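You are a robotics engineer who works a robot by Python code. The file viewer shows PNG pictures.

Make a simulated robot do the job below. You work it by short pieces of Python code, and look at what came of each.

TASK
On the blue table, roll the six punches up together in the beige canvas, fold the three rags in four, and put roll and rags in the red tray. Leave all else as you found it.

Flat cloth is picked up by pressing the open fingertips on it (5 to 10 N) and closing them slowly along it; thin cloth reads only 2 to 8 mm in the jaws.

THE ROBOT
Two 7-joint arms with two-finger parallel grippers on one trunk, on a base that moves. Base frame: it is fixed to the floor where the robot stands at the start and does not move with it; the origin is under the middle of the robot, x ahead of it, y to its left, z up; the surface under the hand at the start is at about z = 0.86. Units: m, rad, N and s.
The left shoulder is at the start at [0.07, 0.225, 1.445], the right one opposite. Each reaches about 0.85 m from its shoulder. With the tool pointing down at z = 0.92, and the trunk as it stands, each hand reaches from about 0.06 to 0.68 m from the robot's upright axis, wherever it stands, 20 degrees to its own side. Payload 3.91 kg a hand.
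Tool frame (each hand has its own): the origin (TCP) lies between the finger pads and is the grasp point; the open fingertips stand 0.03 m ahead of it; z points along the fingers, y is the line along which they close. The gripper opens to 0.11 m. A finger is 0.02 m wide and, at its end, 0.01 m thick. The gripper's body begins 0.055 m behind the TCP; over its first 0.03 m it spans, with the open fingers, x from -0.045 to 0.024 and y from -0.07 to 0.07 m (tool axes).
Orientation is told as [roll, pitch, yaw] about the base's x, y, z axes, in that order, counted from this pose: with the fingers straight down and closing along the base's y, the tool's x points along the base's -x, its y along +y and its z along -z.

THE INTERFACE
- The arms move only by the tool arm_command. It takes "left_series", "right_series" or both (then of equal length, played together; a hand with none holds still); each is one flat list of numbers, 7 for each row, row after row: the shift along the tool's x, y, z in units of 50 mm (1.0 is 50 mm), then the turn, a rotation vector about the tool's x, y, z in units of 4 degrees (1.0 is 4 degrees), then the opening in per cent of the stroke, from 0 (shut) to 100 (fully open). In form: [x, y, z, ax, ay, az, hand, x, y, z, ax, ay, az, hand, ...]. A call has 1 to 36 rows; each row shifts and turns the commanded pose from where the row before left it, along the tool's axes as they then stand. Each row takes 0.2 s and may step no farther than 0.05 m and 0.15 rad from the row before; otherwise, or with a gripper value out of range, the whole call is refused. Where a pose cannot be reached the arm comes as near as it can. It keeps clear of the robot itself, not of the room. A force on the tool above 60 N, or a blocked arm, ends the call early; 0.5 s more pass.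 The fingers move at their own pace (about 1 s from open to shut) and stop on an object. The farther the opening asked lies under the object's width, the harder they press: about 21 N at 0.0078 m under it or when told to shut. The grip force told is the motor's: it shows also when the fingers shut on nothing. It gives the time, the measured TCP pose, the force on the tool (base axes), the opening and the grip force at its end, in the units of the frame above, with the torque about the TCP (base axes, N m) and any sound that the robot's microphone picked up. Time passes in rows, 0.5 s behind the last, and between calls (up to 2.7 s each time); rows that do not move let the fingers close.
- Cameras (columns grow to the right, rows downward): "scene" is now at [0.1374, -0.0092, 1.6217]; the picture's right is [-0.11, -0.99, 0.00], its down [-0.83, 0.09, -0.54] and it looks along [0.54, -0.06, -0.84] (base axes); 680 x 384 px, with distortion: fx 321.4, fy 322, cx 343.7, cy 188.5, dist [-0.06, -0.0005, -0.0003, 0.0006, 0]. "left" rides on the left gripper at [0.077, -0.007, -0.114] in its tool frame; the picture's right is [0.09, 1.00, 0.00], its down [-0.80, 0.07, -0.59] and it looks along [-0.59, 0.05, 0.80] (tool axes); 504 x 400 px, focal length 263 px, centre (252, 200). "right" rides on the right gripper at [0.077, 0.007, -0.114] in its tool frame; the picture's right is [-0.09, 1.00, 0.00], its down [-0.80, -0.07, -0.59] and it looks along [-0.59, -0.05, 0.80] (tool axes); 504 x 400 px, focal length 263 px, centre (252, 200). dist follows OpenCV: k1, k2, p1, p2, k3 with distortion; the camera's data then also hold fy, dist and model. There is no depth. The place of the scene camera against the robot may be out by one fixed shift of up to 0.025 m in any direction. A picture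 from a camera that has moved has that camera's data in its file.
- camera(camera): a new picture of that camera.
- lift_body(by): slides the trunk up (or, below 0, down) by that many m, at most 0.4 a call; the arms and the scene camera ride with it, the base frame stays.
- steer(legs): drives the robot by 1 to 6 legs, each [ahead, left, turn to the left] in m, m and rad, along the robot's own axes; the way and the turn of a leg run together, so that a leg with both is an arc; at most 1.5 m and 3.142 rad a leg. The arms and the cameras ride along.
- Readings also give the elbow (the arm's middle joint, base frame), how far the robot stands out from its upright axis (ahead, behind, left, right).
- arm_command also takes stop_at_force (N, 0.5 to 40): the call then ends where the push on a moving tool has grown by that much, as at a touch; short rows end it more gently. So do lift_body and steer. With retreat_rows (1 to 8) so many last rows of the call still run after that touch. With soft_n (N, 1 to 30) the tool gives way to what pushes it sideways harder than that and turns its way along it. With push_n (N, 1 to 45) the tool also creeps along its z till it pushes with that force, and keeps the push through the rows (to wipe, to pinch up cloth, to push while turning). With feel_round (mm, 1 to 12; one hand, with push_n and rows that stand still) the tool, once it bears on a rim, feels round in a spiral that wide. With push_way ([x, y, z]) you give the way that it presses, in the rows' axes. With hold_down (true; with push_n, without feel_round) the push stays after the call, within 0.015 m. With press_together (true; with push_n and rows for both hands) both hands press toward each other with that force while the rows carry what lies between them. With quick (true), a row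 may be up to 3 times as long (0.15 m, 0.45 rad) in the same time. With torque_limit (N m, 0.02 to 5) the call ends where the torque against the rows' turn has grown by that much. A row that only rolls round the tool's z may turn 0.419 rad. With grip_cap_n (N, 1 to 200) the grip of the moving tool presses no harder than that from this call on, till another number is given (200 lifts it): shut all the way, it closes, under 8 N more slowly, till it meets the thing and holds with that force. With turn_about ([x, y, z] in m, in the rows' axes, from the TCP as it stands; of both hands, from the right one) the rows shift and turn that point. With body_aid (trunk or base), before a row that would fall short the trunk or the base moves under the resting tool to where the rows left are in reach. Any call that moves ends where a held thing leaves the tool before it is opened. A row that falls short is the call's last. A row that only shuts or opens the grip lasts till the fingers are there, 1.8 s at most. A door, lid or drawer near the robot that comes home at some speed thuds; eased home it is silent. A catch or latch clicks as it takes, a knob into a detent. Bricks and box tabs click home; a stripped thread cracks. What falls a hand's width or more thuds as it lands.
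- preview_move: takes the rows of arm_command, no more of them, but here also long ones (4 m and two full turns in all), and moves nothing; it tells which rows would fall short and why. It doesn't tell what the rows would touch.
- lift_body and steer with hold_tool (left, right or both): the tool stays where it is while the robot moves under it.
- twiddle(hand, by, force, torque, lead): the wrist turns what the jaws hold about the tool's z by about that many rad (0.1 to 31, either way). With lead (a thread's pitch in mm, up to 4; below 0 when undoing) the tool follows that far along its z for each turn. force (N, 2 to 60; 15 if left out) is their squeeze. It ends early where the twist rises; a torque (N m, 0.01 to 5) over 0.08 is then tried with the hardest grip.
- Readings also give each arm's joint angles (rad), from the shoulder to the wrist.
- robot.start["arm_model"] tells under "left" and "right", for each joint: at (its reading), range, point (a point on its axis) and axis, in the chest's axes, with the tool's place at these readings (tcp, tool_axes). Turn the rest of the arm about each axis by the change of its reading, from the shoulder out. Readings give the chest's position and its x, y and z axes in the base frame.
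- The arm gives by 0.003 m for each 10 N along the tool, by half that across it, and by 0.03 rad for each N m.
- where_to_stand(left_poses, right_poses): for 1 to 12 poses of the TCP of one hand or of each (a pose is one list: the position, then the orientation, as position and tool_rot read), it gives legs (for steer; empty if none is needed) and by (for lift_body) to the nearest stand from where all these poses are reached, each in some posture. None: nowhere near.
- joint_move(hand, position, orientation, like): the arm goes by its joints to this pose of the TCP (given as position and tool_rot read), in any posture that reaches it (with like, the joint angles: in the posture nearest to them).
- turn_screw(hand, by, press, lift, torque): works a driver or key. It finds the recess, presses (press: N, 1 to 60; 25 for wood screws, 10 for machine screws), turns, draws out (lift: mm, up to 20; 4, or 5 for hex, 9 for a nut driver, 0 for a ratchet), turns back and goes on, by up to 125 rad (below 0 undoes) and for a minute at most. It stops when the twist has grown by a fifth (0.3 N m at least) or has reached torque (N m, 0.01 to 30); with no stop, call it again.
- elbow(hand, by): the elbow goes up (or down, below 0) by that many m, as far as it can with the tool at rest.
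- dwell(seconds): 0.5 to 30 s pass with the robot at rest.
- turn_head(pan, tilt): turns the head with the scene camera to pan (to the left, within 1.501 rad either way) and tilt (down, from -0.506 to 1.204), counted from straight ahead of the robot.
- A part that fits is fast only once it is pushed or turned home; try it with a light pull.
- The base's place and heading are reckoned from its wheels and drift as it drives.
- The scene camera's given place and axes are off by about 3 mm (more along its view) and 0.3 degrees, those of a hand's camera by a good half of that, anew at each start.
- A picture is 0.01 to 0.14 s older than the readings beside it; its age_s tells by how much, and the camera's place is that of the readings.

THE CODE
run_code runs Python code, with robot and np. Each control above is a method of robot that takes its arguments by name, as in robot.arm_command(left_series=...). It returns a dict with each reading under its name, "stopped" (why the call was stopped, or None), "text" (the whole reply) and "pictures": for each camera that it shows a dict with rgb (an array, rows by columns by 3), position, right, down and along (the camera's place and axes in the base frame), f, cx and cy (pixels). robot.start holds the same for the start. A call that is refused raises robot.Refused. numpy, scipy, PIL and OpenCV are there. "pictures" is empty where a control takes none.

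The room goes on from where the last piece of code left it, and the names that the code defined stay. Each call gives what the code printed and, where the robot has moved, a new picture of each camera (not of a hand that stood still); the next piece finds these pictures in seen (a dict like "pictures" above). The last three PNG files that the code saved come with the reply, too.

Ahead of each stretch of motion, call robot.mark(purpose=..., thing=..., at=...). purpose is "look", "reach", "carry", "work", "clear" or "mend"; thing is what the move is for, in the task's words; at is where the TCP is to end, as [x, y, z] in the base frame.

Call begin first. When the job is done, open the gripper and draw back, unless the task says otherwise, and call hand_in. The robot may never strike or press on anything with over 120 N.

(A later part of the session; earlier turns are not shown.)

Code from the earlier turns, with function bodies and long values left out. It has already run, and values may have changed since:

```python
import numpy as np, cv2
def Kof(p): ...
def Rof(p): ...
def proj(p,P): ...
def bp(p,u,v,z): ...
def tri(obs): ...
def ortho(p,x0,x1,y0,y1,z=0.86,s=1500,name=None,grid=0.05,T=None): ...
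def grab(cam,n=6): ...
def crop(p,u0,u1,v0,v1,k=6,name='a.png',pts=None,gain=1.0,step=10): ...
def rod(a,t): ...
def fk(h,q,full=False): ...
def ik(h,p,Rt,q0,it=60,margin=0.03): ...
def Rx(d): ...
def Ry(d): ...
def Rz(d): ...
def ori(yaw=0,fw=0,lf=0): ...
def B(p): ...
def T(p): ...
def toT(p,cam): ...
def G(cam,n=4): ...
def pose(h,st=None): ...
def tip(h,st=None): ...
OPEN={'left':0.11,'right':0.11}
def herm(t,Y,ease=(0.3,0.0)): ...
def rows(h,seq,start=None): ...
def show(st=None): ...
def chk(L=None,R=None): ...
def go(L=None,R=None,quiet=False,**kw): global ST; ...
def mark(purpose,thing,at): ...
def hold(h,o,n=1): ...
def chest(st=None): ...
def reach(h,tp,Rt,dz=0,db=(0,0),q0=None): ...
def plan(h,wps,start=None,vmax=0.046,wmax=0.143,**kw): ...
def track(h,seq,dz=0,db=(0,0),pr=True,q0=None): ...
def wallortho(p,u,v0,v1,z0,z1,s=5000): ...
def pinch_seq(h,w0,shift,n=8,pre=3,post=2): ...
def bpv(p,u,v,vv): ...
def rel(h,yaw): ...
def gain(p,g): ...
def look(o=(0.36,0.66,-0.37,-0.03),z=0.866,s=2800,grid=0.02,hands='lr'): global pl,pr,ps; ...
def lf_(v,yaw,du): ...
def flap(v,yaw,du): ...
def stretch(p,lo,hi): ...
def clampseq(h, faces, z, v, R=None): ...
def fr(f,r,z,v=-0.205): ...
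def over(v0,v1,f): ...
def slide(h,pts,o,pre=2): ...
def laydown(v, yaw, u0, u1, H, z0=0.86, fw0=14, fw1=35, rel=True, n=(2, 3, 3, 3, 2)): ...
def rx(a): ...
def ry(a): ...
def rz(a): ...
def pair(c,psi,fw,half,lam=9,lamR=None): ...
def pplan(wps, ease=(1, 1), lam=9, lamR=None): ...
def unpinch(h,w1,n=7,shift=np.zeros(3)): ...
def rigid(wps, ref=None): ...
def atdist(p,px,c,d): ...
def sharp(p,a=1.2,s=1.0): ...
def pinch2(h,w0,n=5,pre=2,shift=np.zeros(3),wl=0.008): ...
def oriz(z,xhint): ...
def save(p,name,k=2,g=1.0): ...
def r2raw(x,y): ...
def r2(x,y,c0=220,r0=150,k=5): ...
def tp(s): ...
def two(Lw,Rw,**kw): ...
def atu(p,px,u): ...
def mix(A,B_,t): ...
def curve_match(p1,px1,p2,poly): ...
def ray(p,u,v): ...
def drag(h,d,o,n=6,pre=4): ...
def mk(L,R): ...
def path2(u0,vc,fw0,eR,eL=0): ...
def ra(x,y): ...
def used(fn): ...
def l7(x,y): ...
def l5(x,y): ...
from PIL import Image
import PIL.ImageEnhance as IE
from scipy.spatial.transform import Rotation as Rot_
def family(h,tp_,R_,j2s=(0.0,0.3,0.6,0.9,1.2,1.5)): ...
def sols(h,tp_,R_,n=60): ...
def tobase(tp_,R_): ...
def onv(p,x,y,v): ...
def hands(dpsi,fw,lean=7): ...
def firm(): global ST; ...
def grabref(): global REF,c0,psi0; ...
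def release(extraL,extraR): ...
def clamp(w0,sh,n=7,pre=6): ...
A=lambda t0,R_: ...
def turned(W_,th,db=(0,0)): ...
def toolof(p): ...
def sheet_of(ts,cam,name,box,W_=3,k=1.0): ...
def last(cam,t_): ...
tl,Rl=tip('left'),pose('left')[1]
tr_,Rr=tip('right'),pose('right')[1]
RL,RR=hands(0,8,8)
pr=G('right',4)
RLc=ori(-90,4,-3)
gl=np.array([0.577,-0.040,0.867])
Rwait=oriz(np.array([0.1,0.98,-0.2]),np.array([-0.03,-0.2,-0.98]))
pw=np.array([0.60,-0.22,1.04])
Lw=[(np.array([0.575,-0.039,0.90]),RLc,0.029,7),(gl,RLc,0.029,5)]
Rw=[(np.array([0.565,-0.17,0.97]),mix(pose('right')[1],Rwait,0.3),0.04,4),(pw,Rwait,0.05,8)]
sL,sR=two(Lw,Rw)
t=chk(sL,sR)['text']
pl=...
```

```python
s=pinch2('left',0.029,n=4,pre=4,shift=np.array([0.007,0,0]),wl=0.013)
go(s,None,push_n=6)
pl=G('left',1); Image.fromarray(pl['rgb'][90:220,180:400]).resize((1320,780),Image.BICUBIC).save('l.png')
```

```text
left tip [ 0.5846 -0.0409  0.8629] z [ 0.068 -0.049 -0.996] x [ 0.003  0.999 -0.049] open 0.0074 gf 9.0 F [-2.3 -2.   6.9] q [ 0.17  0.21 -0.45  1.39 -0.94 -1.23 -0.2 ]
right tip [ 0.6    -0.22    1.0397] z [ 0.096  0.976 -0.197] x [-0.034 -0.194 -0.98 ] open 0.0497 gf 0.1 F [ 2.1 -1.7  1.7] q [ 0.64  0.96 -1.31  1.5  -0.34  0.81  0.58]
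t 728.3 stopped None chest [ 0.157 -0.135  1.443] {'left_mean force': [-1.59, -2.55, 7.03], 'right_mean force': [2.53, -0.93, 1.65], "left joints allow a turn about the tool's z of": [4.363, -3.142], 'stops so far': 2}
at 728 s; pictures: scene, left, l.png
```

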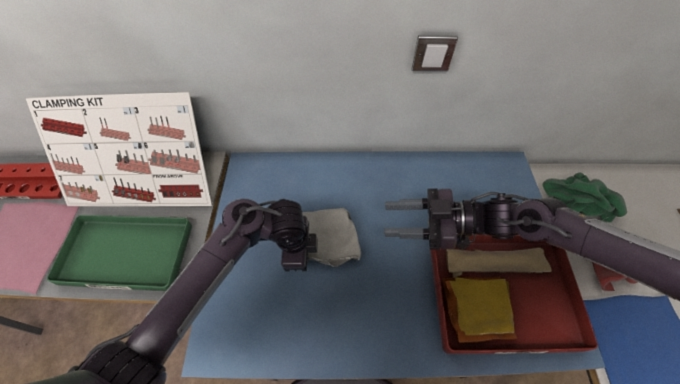

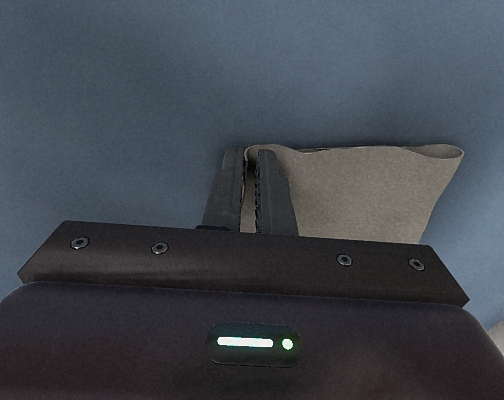

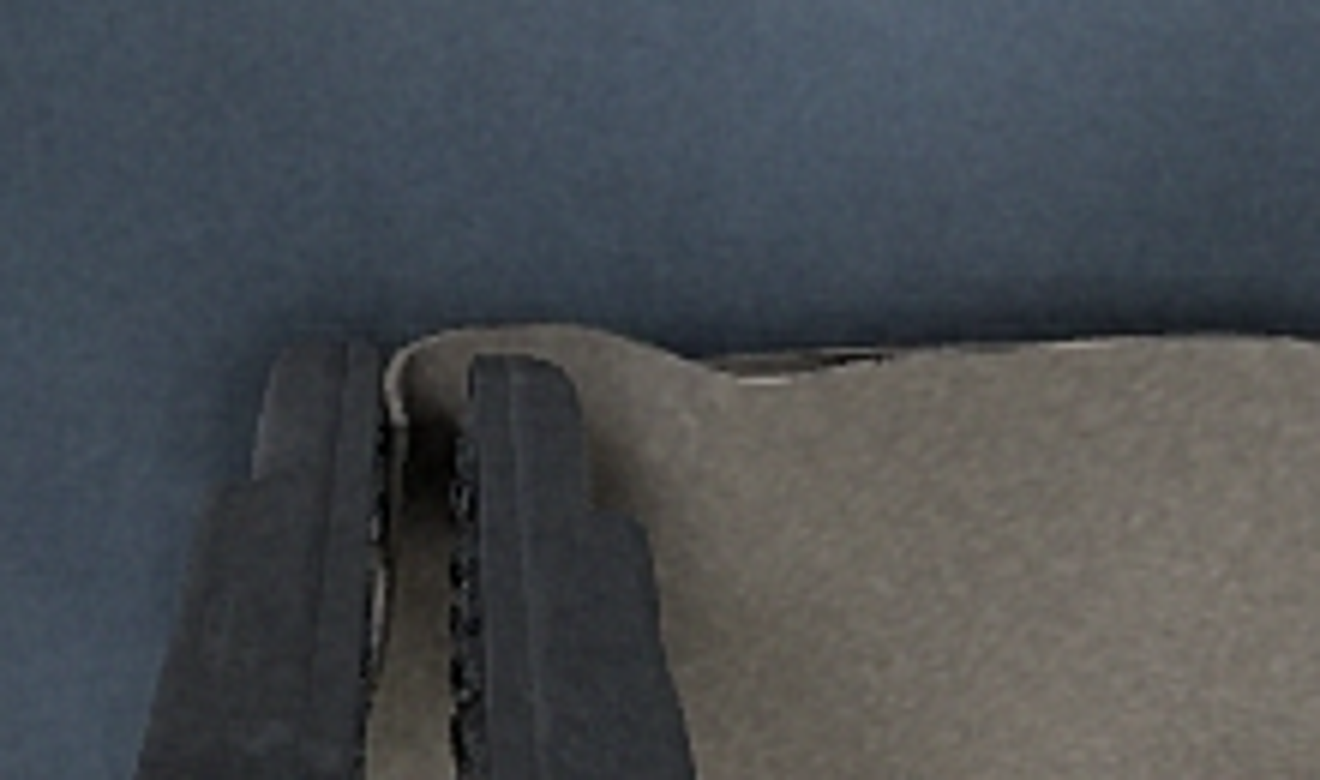

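```python
ST=robot.arm_command(left_series=[0,0,0,0,0,0,3.0]+[0]*14); OPEN['left']=0.0; show()
pl=G('left',1); Image.fromarray(pl['rgb'][90:220,180:400]).resize((1320,780),Image.BICUBIC).save('l.png')
t0=tip('left')
Lw=[(t0+np.array([0.005,0,0.05]),ori(-90,10,-3),0.0,3),(np.array([0.62,-0.01,1.05]),ori(-90,35,-5),0.0,5),(np.array([0.66,0.04,1.285]),ori(-90,60,-5),0.0,8)]
sL=plan('left',Lw)
t=chk(sL,None)['text']; print(np.round(np.array(track('left',sL,pr=False))[::2],2))
```

```text
left tip [ 0.5859 -0.0413  0.865 ] z [ 0.065 -0.054 -0.996] x [ 0.     0.999 -0.054] open 0.002 gf 21.0 F [ 0.8 -2.1  0.6] q [ 0.17  0.2  -0.44  1.4  -0.96 -1.24 -0.2 ]
right tip [ 0.6001 -0.22    1.0397] z [ 0.096  0.975 -0.199] x [-0.035 -0.196 -0.98 ] open 0.0497 gf 0.1 F [ 2.2 -1.6  1.7] q [ 0.64  0.97 -1.31  1.5  -0.33  0.81  0.58]
t 731.0 stopped None chest [ 0.158 -0.135  1.443] {'left_mean force': [1.28, -1.7, 0.54], 'right_mean force': [2.6, -0.84, 1.63], "left joints allow a turn about the tool's z of": [4.363, -3.316], 'stops so far': 2}
left 16 rows; max step 0.035 m 0.101 rad
every row is in reach
[[ 0.15  0.21 -0.43  1.45 -0.97 -1.25 -0.19  0.16]
 [ 0.11  0.22 -0.4   1.6  -1.01 -1.31 -0.15  0.  ]
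 [ 0.06  0.34 -0.43  1.82 -0.94 -1.28 -0.11  0.08]
 [ 0.07  0.56 -0.53  2.04 -0.74 -1.21 -0.08  0.15]
 [ 0.08  0.68 -0.52  2.19 -0.65 -1.21 -0.07  0.  ]
 [ 0.04  0.63 -0.33  2.32 -0.79 -1.25 -0.06  0.07]
 [ 0.02  0.32 -0.06  2.4  -1.05 -1.34 -0.17  0.19]
 [ 0.06  0.06  0.09  2.44 -1.15 -1.4  -0.36  0.26]]
at 731 s; pictures: scene, left, l.png
```

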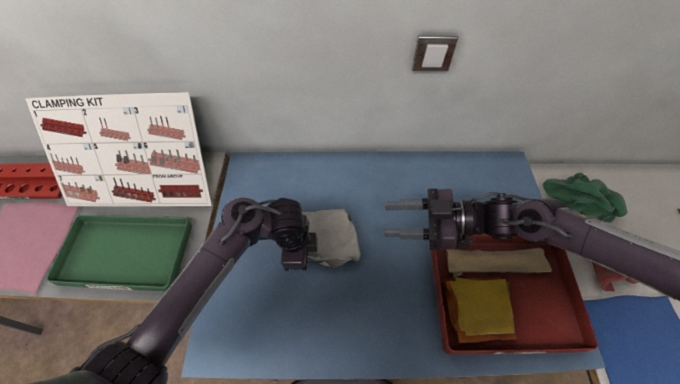

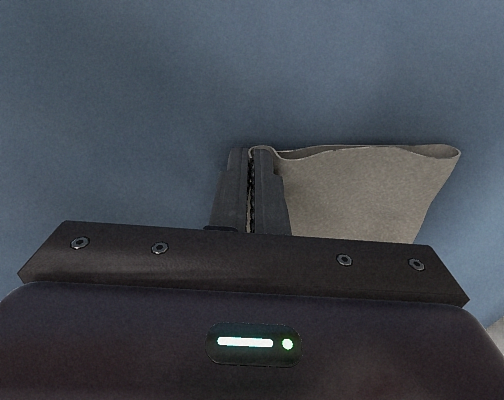

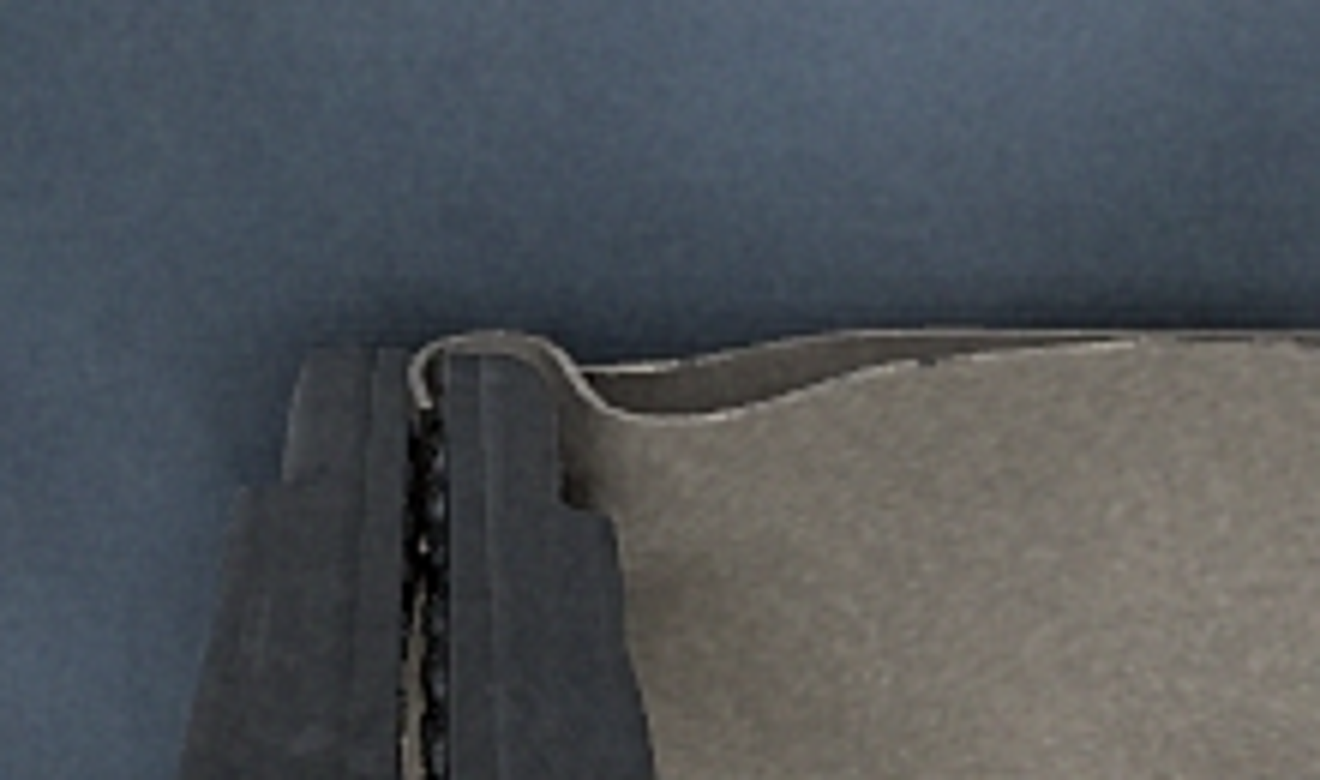

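```python
Lw=[(t0+np.array([0.008,0,0.05]),ori(-90,10,-3),0.0,3),(np.array([0.64,-0.015,1.05]),ori(-90,33,-5),0.0,5),(np.array([0.695,0.02,1.25]),ori(-90,53,-5),0.0,7),(np.array([0.70,0.025,1.285]),ori(-90,55,-5),0.0,3)]
sL=plan('left',Lw)
t=chk(sL,None)['text']; tr=np.array(track('left',sL,pr=False)); print(np.round(tr[::3],2))
if 'short' not in t and tr[:,5].min()>-1.55:
    mark('mend','white rag',(0.70,0.025,1.30))
    go(sL,None)
    ST=robot.dwell(seconds=1.0)
    ps=G('scene',2); pr=G('right',2); pl=G('left',1)
    Image.fromarray(ps['rgb'][20:300,120:460]).resize((1190,980),Image.BICUBIC).save('o.png'); Image.fromarray(pr['rgb']).resize((1008,800),Image.BICUBIC).save('r.png')
```

```text
left 18 rows; max step 0.033 m 0.093 rad
every row is in reach
[[ 0.15  0.21 -0.43  1.44 -0.97 -1.25 -0.19  0.16]
 [ 0.1   0.24 -0.4   1.68 -1.   -1.31 -0.13  0.02]
 [ 0.09  0.45 -0.45  1.97 -0.85 -1.24 -0.1   0.07]
 [ 0.11  0.49 -0.35  2.14 -0.87 -1.27 -0.09  0.07]
 [ 0.16  0.26 -0.11  2.23 -1.09 -1.37 -0.17  0.21]
 [ 0.23 -0.05  0.07  2.26 -1.21 -1.51 -0.38  0.09]]
at 731 s; pictures: scene
```

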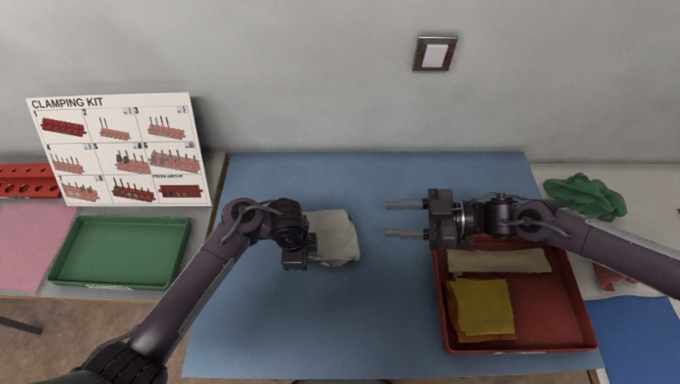

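```python
Lw=[(t0+np.array([0.008,0,0.05]),ori(-90,10,-3),0.0,3),(np.array([0.645,-0.015,1.05]),ori(-90,36,-6),0.0,5),(np.array([0.705,0.02,1.25]),ori(-90,62,-8),0.0,7),(np.array([0.71,0.025,1.28]),ori(-90,66,-8),0.0,3)]
sL=plan('left',Lw)
t=chk(sL,None)['text']; tr=np.array(track('left',sL,pr=False)); print(np.round(tr[[0,5,10,14,-1]],2))
if 'short' not in t and tr[:,5].min()>-1.52:
    mark('mend','white rag',(0.71,0.025,1.29))
    go(sL,None)
    ps=G('scene',2); pr=G('right',2); pl=G('left',1)
    Image.fromarray(ps['rgb'][20:300,120:460]).resize((1190,980),Image.BICUBIC).save('o.png'); Image.fromarray(pr['rgb']).resize((1008,800),Image.BICUBIC).save('r.png')
```

```text
left 18 rows; max step 0.033 m 0.105 rad
every row is in reach
[[ 0.15  0.21 -0.43  1.44 -0.97 -1.25 -0.19  0.15]
 [ 0.1   0.43 -0.48  1.89 -0.84 -1.23 -0.11  0.11]
 [ 0.21  0.75 -0.55  2.21 -0.49 -1.16 -0.12  0.02]
 [ 0.29  0.81 -0.46  2.31 -0.45 -1.16 -0.13  0.02]
 [ 0.33  0.84 -0.47  2.33 -0.4  -1.16 -0.14  0.28]]
left tip [0.7071 0.0257 1.2763] z [ 0.917 -0.051 -0.396] x [-0.005  0.99  -0.14 ] open 0.002 gf 21.1 F [-1.  -1.2 -4.5] q [ 0.35  0.91 -0.55  2.36 -0.29 -1.16 -0.15]
right tip [ 0.6003 -0.2193  1.0397] z [ 0.096  0.975 -0.199] x [-0.035 -0.196 -0.98 ] open 0.0497 gf 0.0 F [ 2.4 -1.8  1.8] q [ 0.64  0.97 -1.31  1.5  -0.33  0.81  0.58]
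t 735.1 stopped None chest [ 0.158 -0.134  1.443] {"left joints allow a turn about the tool's z of": [4.363, -3.142], 'stops so far': 2}
at 736 s; pictures: scene, left, o.png, r.png
```

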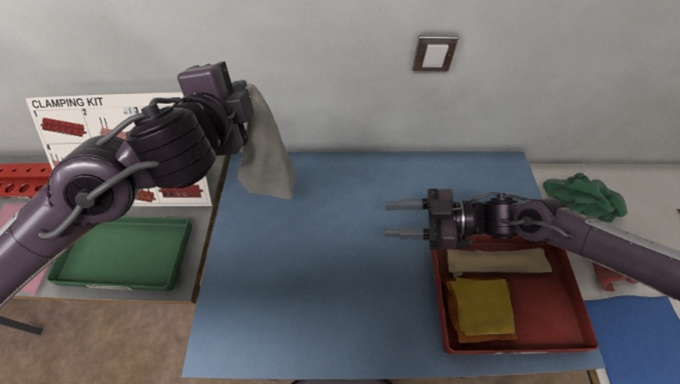

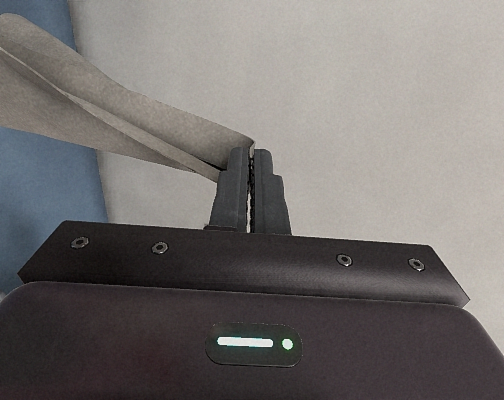

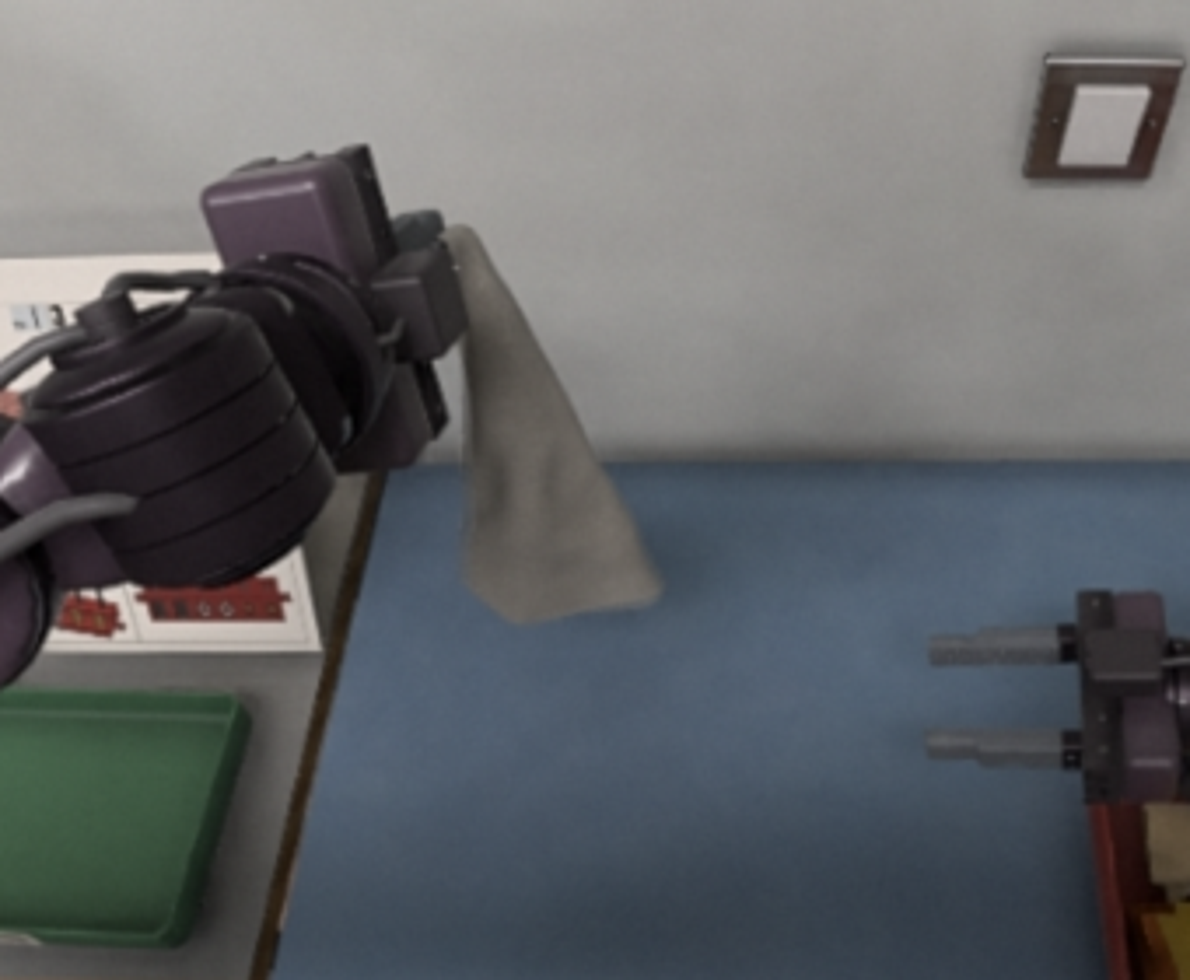

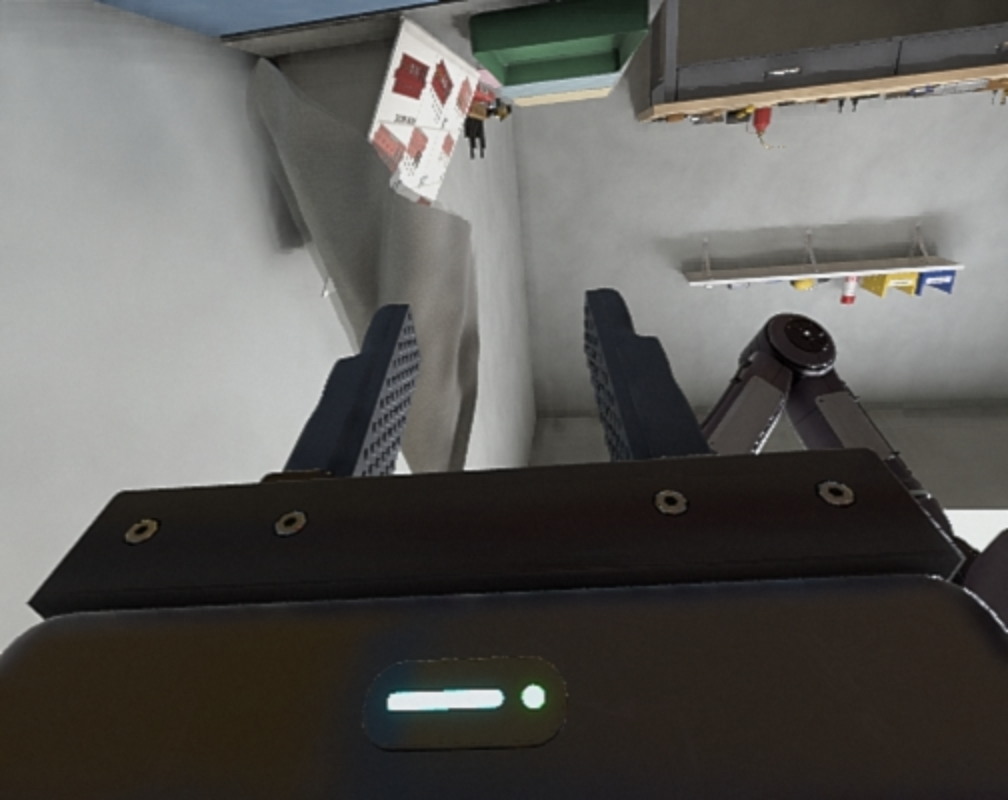

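```python
ps=G('scene',4); pr=G('right',4); pl=G('left',3)
im=Image.fromarray(pr['rgb'][15:245,110:260]).resize((750,1150),Image.BICUBIC).rotate(180); IE.Contrast(IE.Brightness(im).enhance(1.5)).enhance(1.5).save('r.png')
im=Image.fromarray(ps['rgb'][75:210,230:310]).resize((720,1215),Image.BICUBIC); IE.Contrast(IE.Brightness(im).enhance(1.3)).enhance(1.8).save('o.png')
im=Image.fromarray(pl['rgb'][0:200,0:270]).resize((1215,900),Image.BICUBIC); IE.Contrast(im).enhance(1.6).save('l.png')
```

```text
at 740 s; pictures: r.png, o.png, l.png
```

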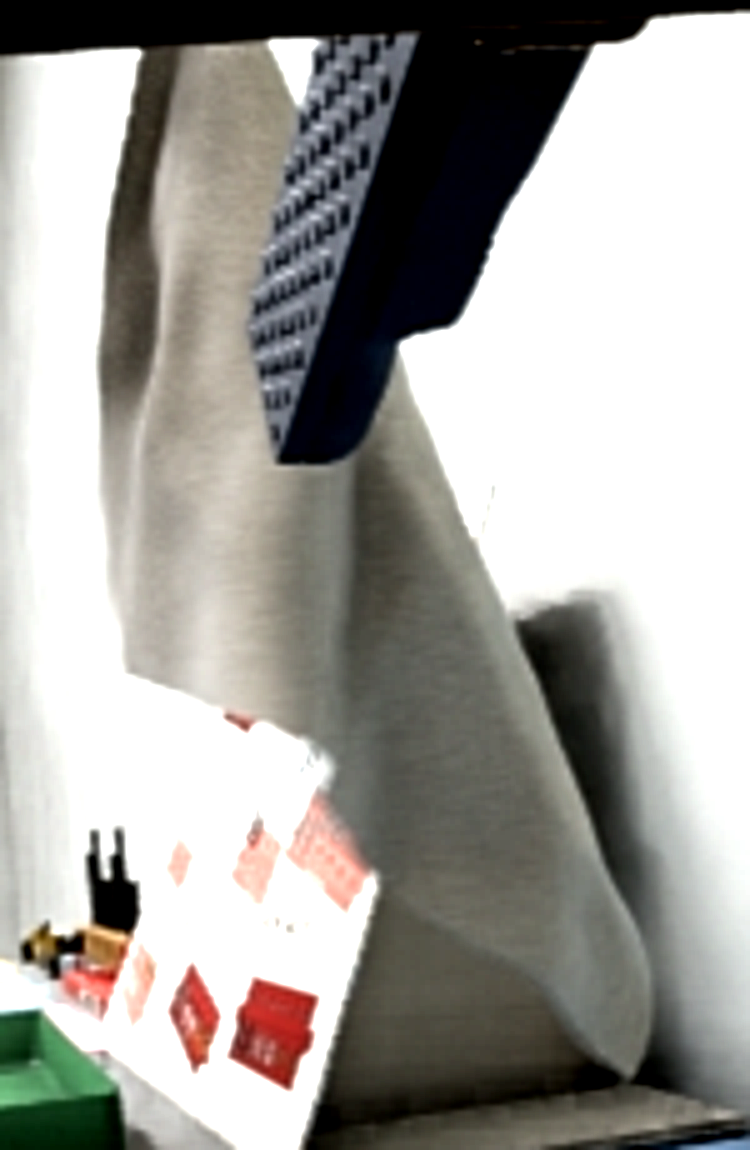

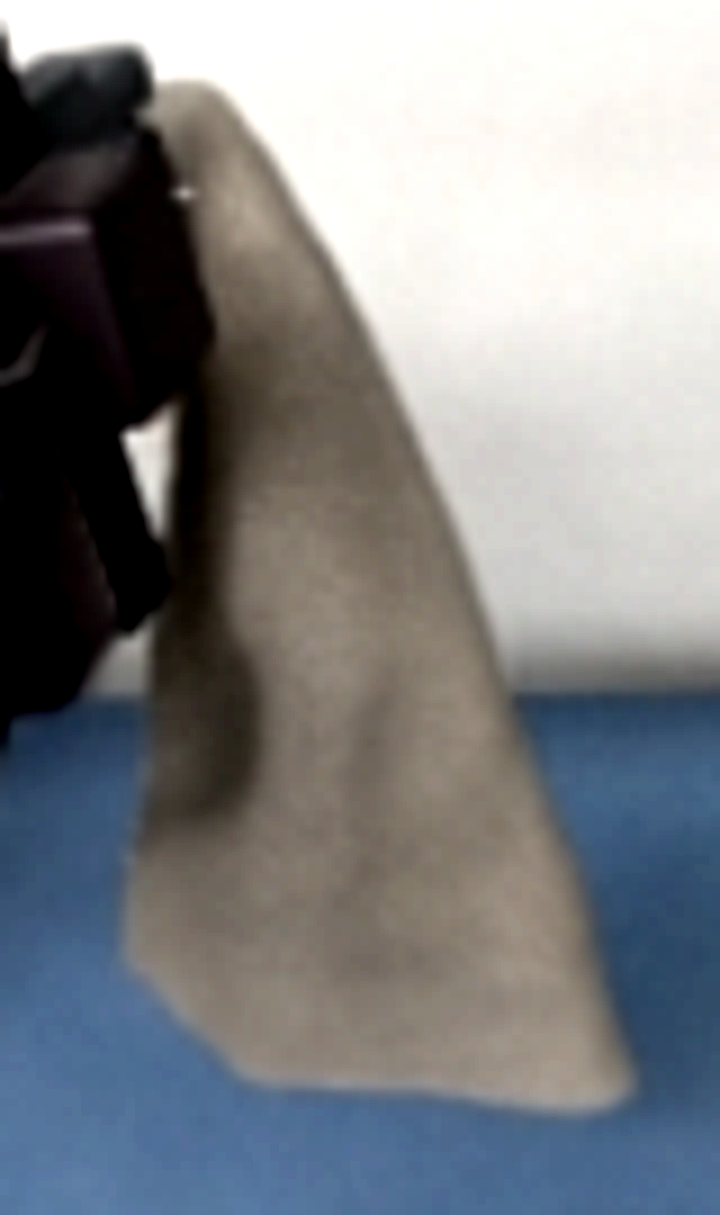

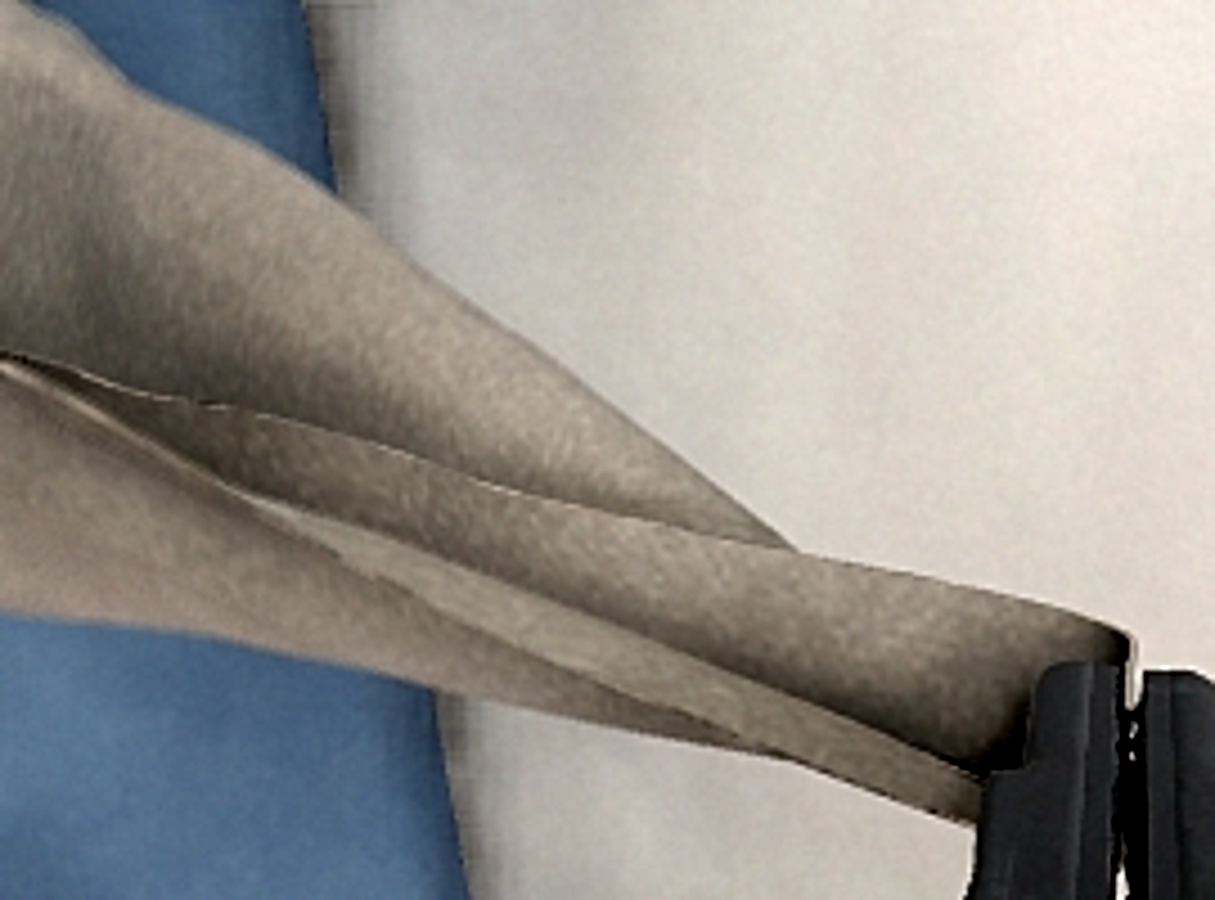

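```python
ph=np.array([0.64,0.06,1.285]); Rh=ori(-90,22,-5)
o_=sols('left',ph,Rh,n=80); print(np.round(o_,2)[::max(1,len(o_)//12)])
print(ST['left_joint angles'])
```

```text
[[ 0.39  0.33  1.52  2.02  0.99 -1.67  2.11 -1.43  0.04  1.15]
 [ 0.39  0.33  1.52  2.02  0.99 -1.68  2.11 -1.43  0.04  1.16]
 [ 0.39  0.33  1.52  2.02  0.99 -1.68  2.11 -1.43  0.04  1.16]
 [ 0.39  0.33  1.52  2.03  0.99 -1.69  2.11 -1.43  0.04  1.15]
 [ 0.39  0.33  1.52  2.03  0.99 -1.69  2.11 -1.42  0.04  1.16]
 [ 0.39  0.33  1.52  2.04  0.99 -1.7   2.11 -1.42  0.04  1.16]
 [ 0.39  0.33  1.52  2.05  0.99 -1.71  2.11 -1.42  0.04  1.16]
 [ 0.39  0.33  1.53  2.06  0.99 -1.72  2.11 -1.41  0.05  1.16]
 [ 0.39  0.33  1.53  2.07  0.98 -1.74  2.11 -1.4   0.05  1.16]
 [ 0.38  0.33  1.53  2.11  0.98 -1.78  2.12 -1.38  0.06  1.17]
 [ 0.38  0.33  1.54  2.16  0.97 -1.84  2.12 -1.35  0.08  1.17]
 [ 0.38  0.33  1.54  2.18  0.97 -1.87  2.12 -1.34  0.08  1.18]
 [ 0.37  0.32  1.57  2.35  0.93 -2.07  2.14 -1.22  0.13  1.2 ]
 [ 0.36  0.32  1.59 -0.71  2.24  0.97  2.14 -1.16  0.16  1.22]
 [ 0.33  0.27  1.66 -0.39  2.47  0.54  2.18 -0.79  0.28  1.33]
 [ 0.33  0.25  1.67 -0.34  2.53  0.47  2.18 -0.71  0.3   1.36]]
[0.354, 0.911, -0.546, 2.356, -0.291, -1.164, -0.152]
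at 740 s; pictures: none, as the robot has not moved
```

```python
print('low corner',tri([(ps,300.6,195.6),(pr,134,30)]), 'front',tri([(ps,257,195),(pr,234.5,110)]))
def RZ(a): return Rot_.from_euler('z',a,degrees=True).as_matrix()
Lw=[(np.array([0.64,0.12,1.262]),RZ(-45)@ori(-90,60,-5),0.0,8),(np.array([0.635,0.02,1.16]),RZ(-45)@ori(-90,50,-5),0.0,5),(np.array([0.64,-0.10,1.045]),RZ(-42)@ori(-90,36,-5),0.0,5),(np.array([0.645,-0.205,0.945]),RZ(-38)@ori(-90,22,-5),0.0,5)]
Rdn=ori(90,12,8)
Rw=[(np.array([0.53,-0.31,1.03]),mix(Rwait,Rdn,0.6),0.05,8),(np.array([0.47,-0.32,1.0]),Rdn,0.04,5),(np.array([0.47,-0.32,1.0]),Rdn,0.04,5),(np.array([0.47,-0.32,1.0]),Rdn,0.04,5)]
sL,sR=two(Lw,Rw)
t=chk(sL,sR)['text']
for h,s in (('left',sL),('right',sR)): print(np.round(np.array(track(h,s,pr=False))[[3,7,12,17,-1]],2))
sL2,sR2=two(Lw+[(Lw[-1][0],Lw[-1][1],0.0,8)],Rw+[(np.array([0.455,-0.075,0.865]),ori(90,5,5),0.04,8)])
t2=chk(sL2,sR2)['text']
```

```text
low corner (array([ 0.7403, -0.0327,  0.9261]), [array([ 1.3, -3.6]), array([ 6.6, -5.2])]) front (array([0.6598, 0.046 , 1.0365]), [array([-0.1,  0.4]), array([-0.5,  0.4])])
left 23 rows; max step 0.037 m 0.119 rad
right 23 rows; max step 0.017 m 0.131 rad
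every row is in reach
[[-0.24  1.13  0.27  2.34 -0.72 -0.33 -0.06  0.14]
 [-0.4   1.16  0.56  2.15 -0.93  0.22 -0.33  0.01]
 [ 0.16  1.18 -0.34  2.18 -0.78 -0.16 -0.28  0.29]
 [ 0.45  0.64 -0.76  1.88 -0.96 -0.67 -0.32  0.02]
 [ 0.59  0.19 -0.97  1.33 -0.91 -0.86 -0.34  0.01]]
[[ 0.73  1.2  -1.36  1.79 -0.48  0.47  0.55  0.  ]
 [ 0.79  1.36 -1.37  2.07 -0.64  0.05  0.56  0.01]
 [ 0.8   1.2  -1.45  2.28 -0.96 -0.66  0.81  0.02]
 [ 0.8   1.2  -1.45  2.28 -0.96 -0.66  0.81  0.02]
 [ 0.8   1.2  -1.45  2.28 -0.96 -0.66  0.81  0.02]]
left 32 rows; max step 0.039 m 0.119 rad
right 32 rows; max step 0.044 m 0.131 rad
every row is in reach
at 742 s; pictures: scene
```

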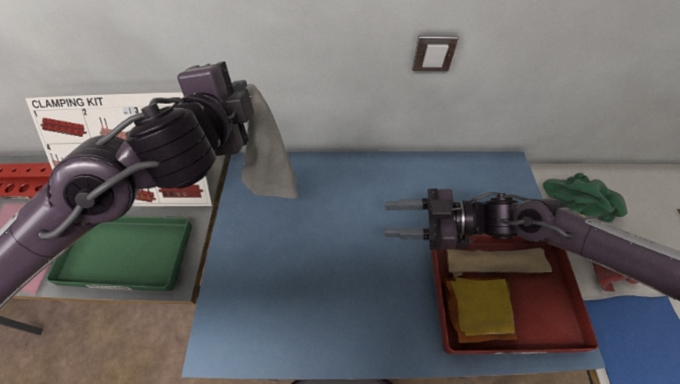

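```python
mark('mend','white rag',(0.645,-0.205,0.97))
go(sL,sR)
look(o=(0.34,0.92,-0.36,0.22),z=0.865,s=1700,hands='lr')
```

```text
left tip [ 0.6426 -0.2045  0.9445] z [ 0.241 -0.291 -0.926] x [ 0.62   0.78  -0.084] open 0.002 gf 21.1 F [-0.4 -0.1 -0.2] q [ 0.58  0.2  -0.96  1.35 -0.92 -0.88 -0.34]
right tip [ 0.4697 -0.3204  0.9996] z [ 0.212  0.137 -0.968] x [-0.004 -0.99  -0.141] open 0.0396 gf 0.0 F [ 0.1 -1.2  1.3] q [ 0.76  1.2  -1.4   2.29 -0.96 -0.68  0.81]
t 746.7 stopped None chest [ 0.158 -0.136  1.443] {"left joints allow a turn about the tool's z of": [3.84, -2.269], "right joints allow a turn about the tool's z of": [2.269, -3.84], 'stops so far': 2}
at 747 s; pictures: scene, right, left, o.png, l.png, r.png
```

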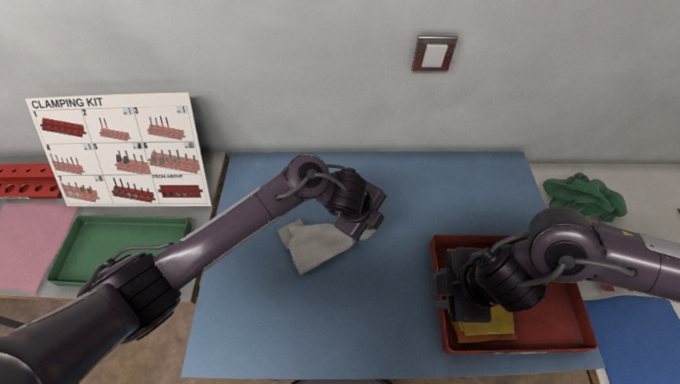

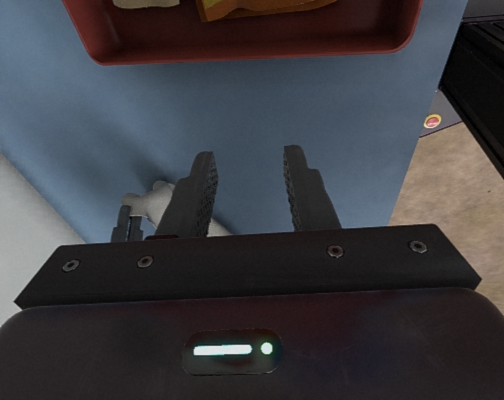

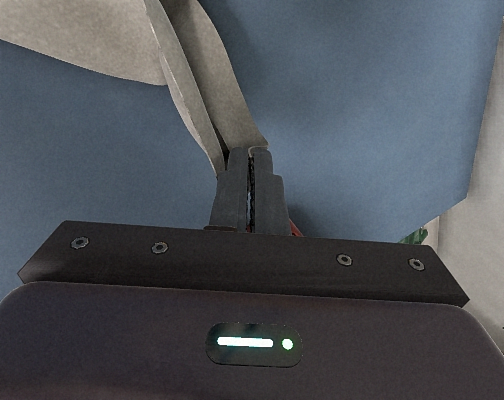

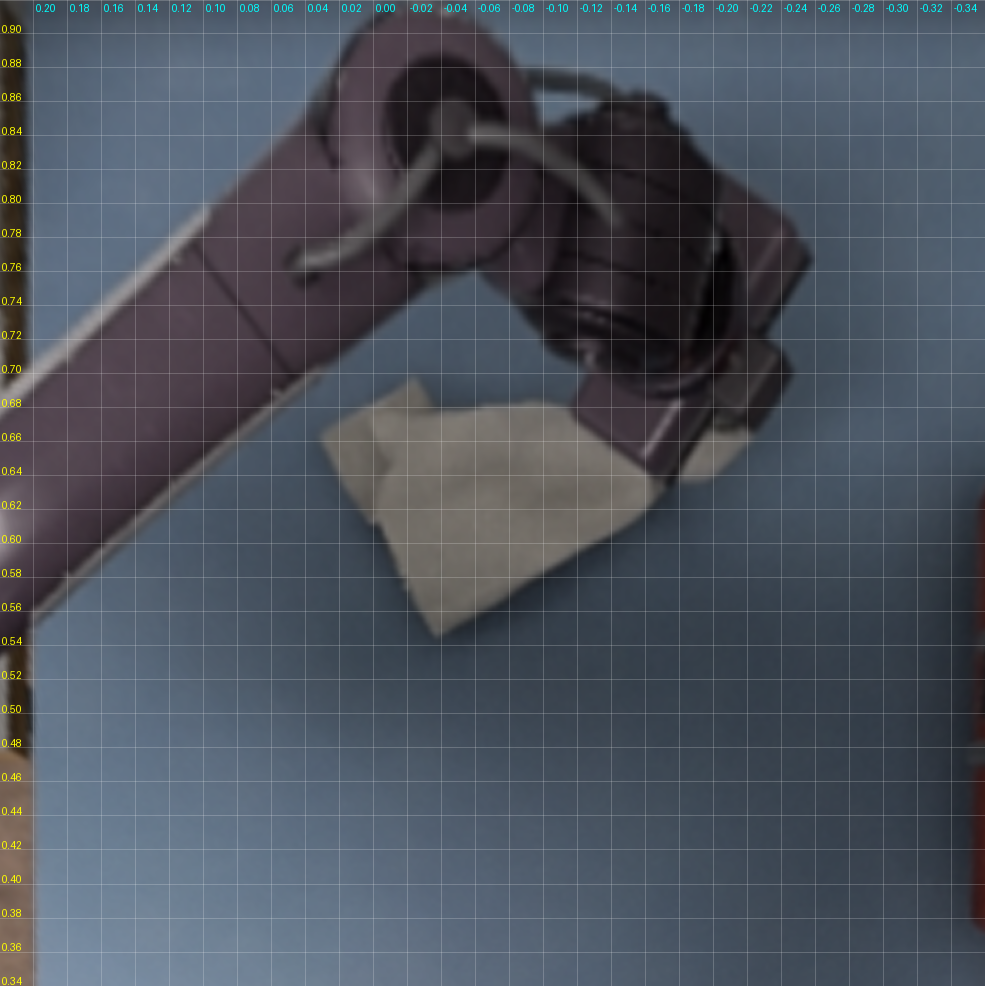

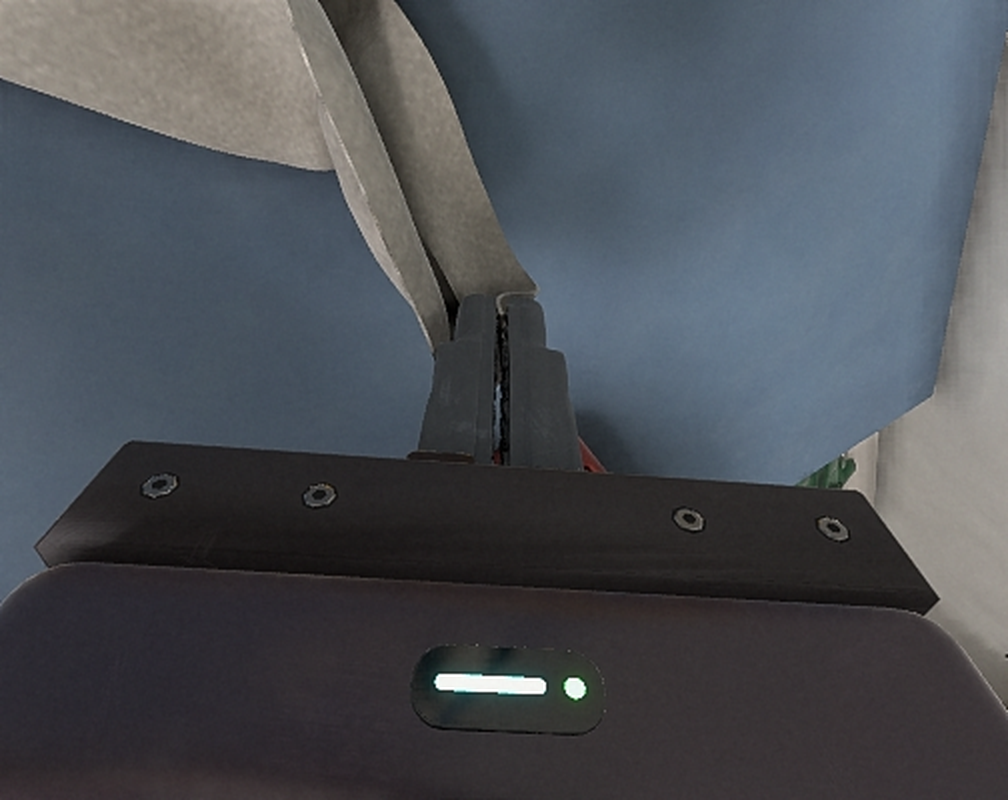

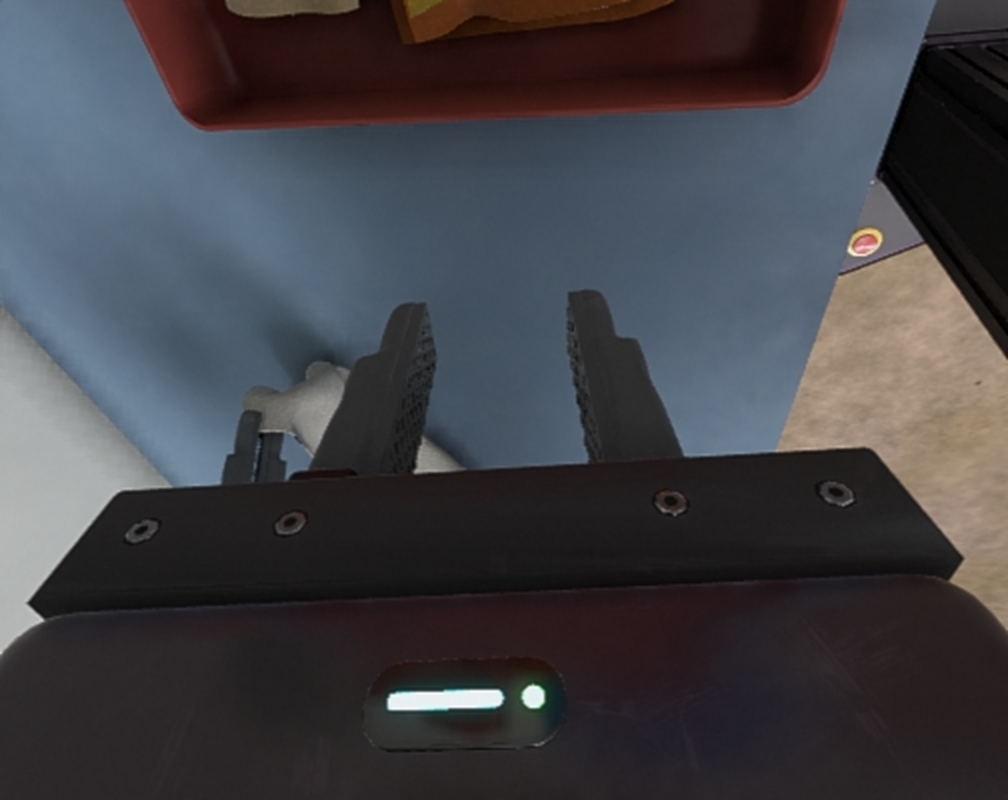

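```python
ps=G('scene',8)
ortho(ps,0.52,0.73,-0.23,0.06,z=0.868,s=4200,name='o.png',grid=0.02)
im=Image.open('o.png').convert('RGB'); a=np.array(im).astype(float); a=np.clip((a-70)*3.0,0,255); Image.fromarray(a.astype(np.uint8)).save('o.png')
im=Image.fromarray(pl['rgb'][0:200,0:290]).resize((1305,900),Image.BICUBIC); IE.Contrast(im).enhance(1.5).save('l.png')
for x,y in [(0,39),(165,85),(146,0),(160,0),(195,0),(100,73)]: print((x,y),[np.round(bp(pl,x,y,z),3) for z in (0.865,0.885)])
```

```text
(0, 39) [array([ 0.572, -0.093,  0.865]), array([ 0.58 , -0.094,  0.885])]
(165, 85) [array([ 0.624, -0.165,  0.865]), array([ 0.626, -0.159,  0.885])]
(146, 0) [array([ 0.649, -0.123,  0.865]), array([ 0.649, -0.121,  0.885])]
(160, 0) [array([ 0.656, -0.127,  0.865]), array([ 0.655, -0.125,  0.885])]
(195, 0) [array([ 0.673, -0.139,  0.865]), array([ 0.671, -0.135,  0.885])]
(100, 73) [array([ 0.597, -0.134,  0.865]), array([ 0.602, -0.131,  0.885])]
at 747 s; pictures: o.png, l.png
```

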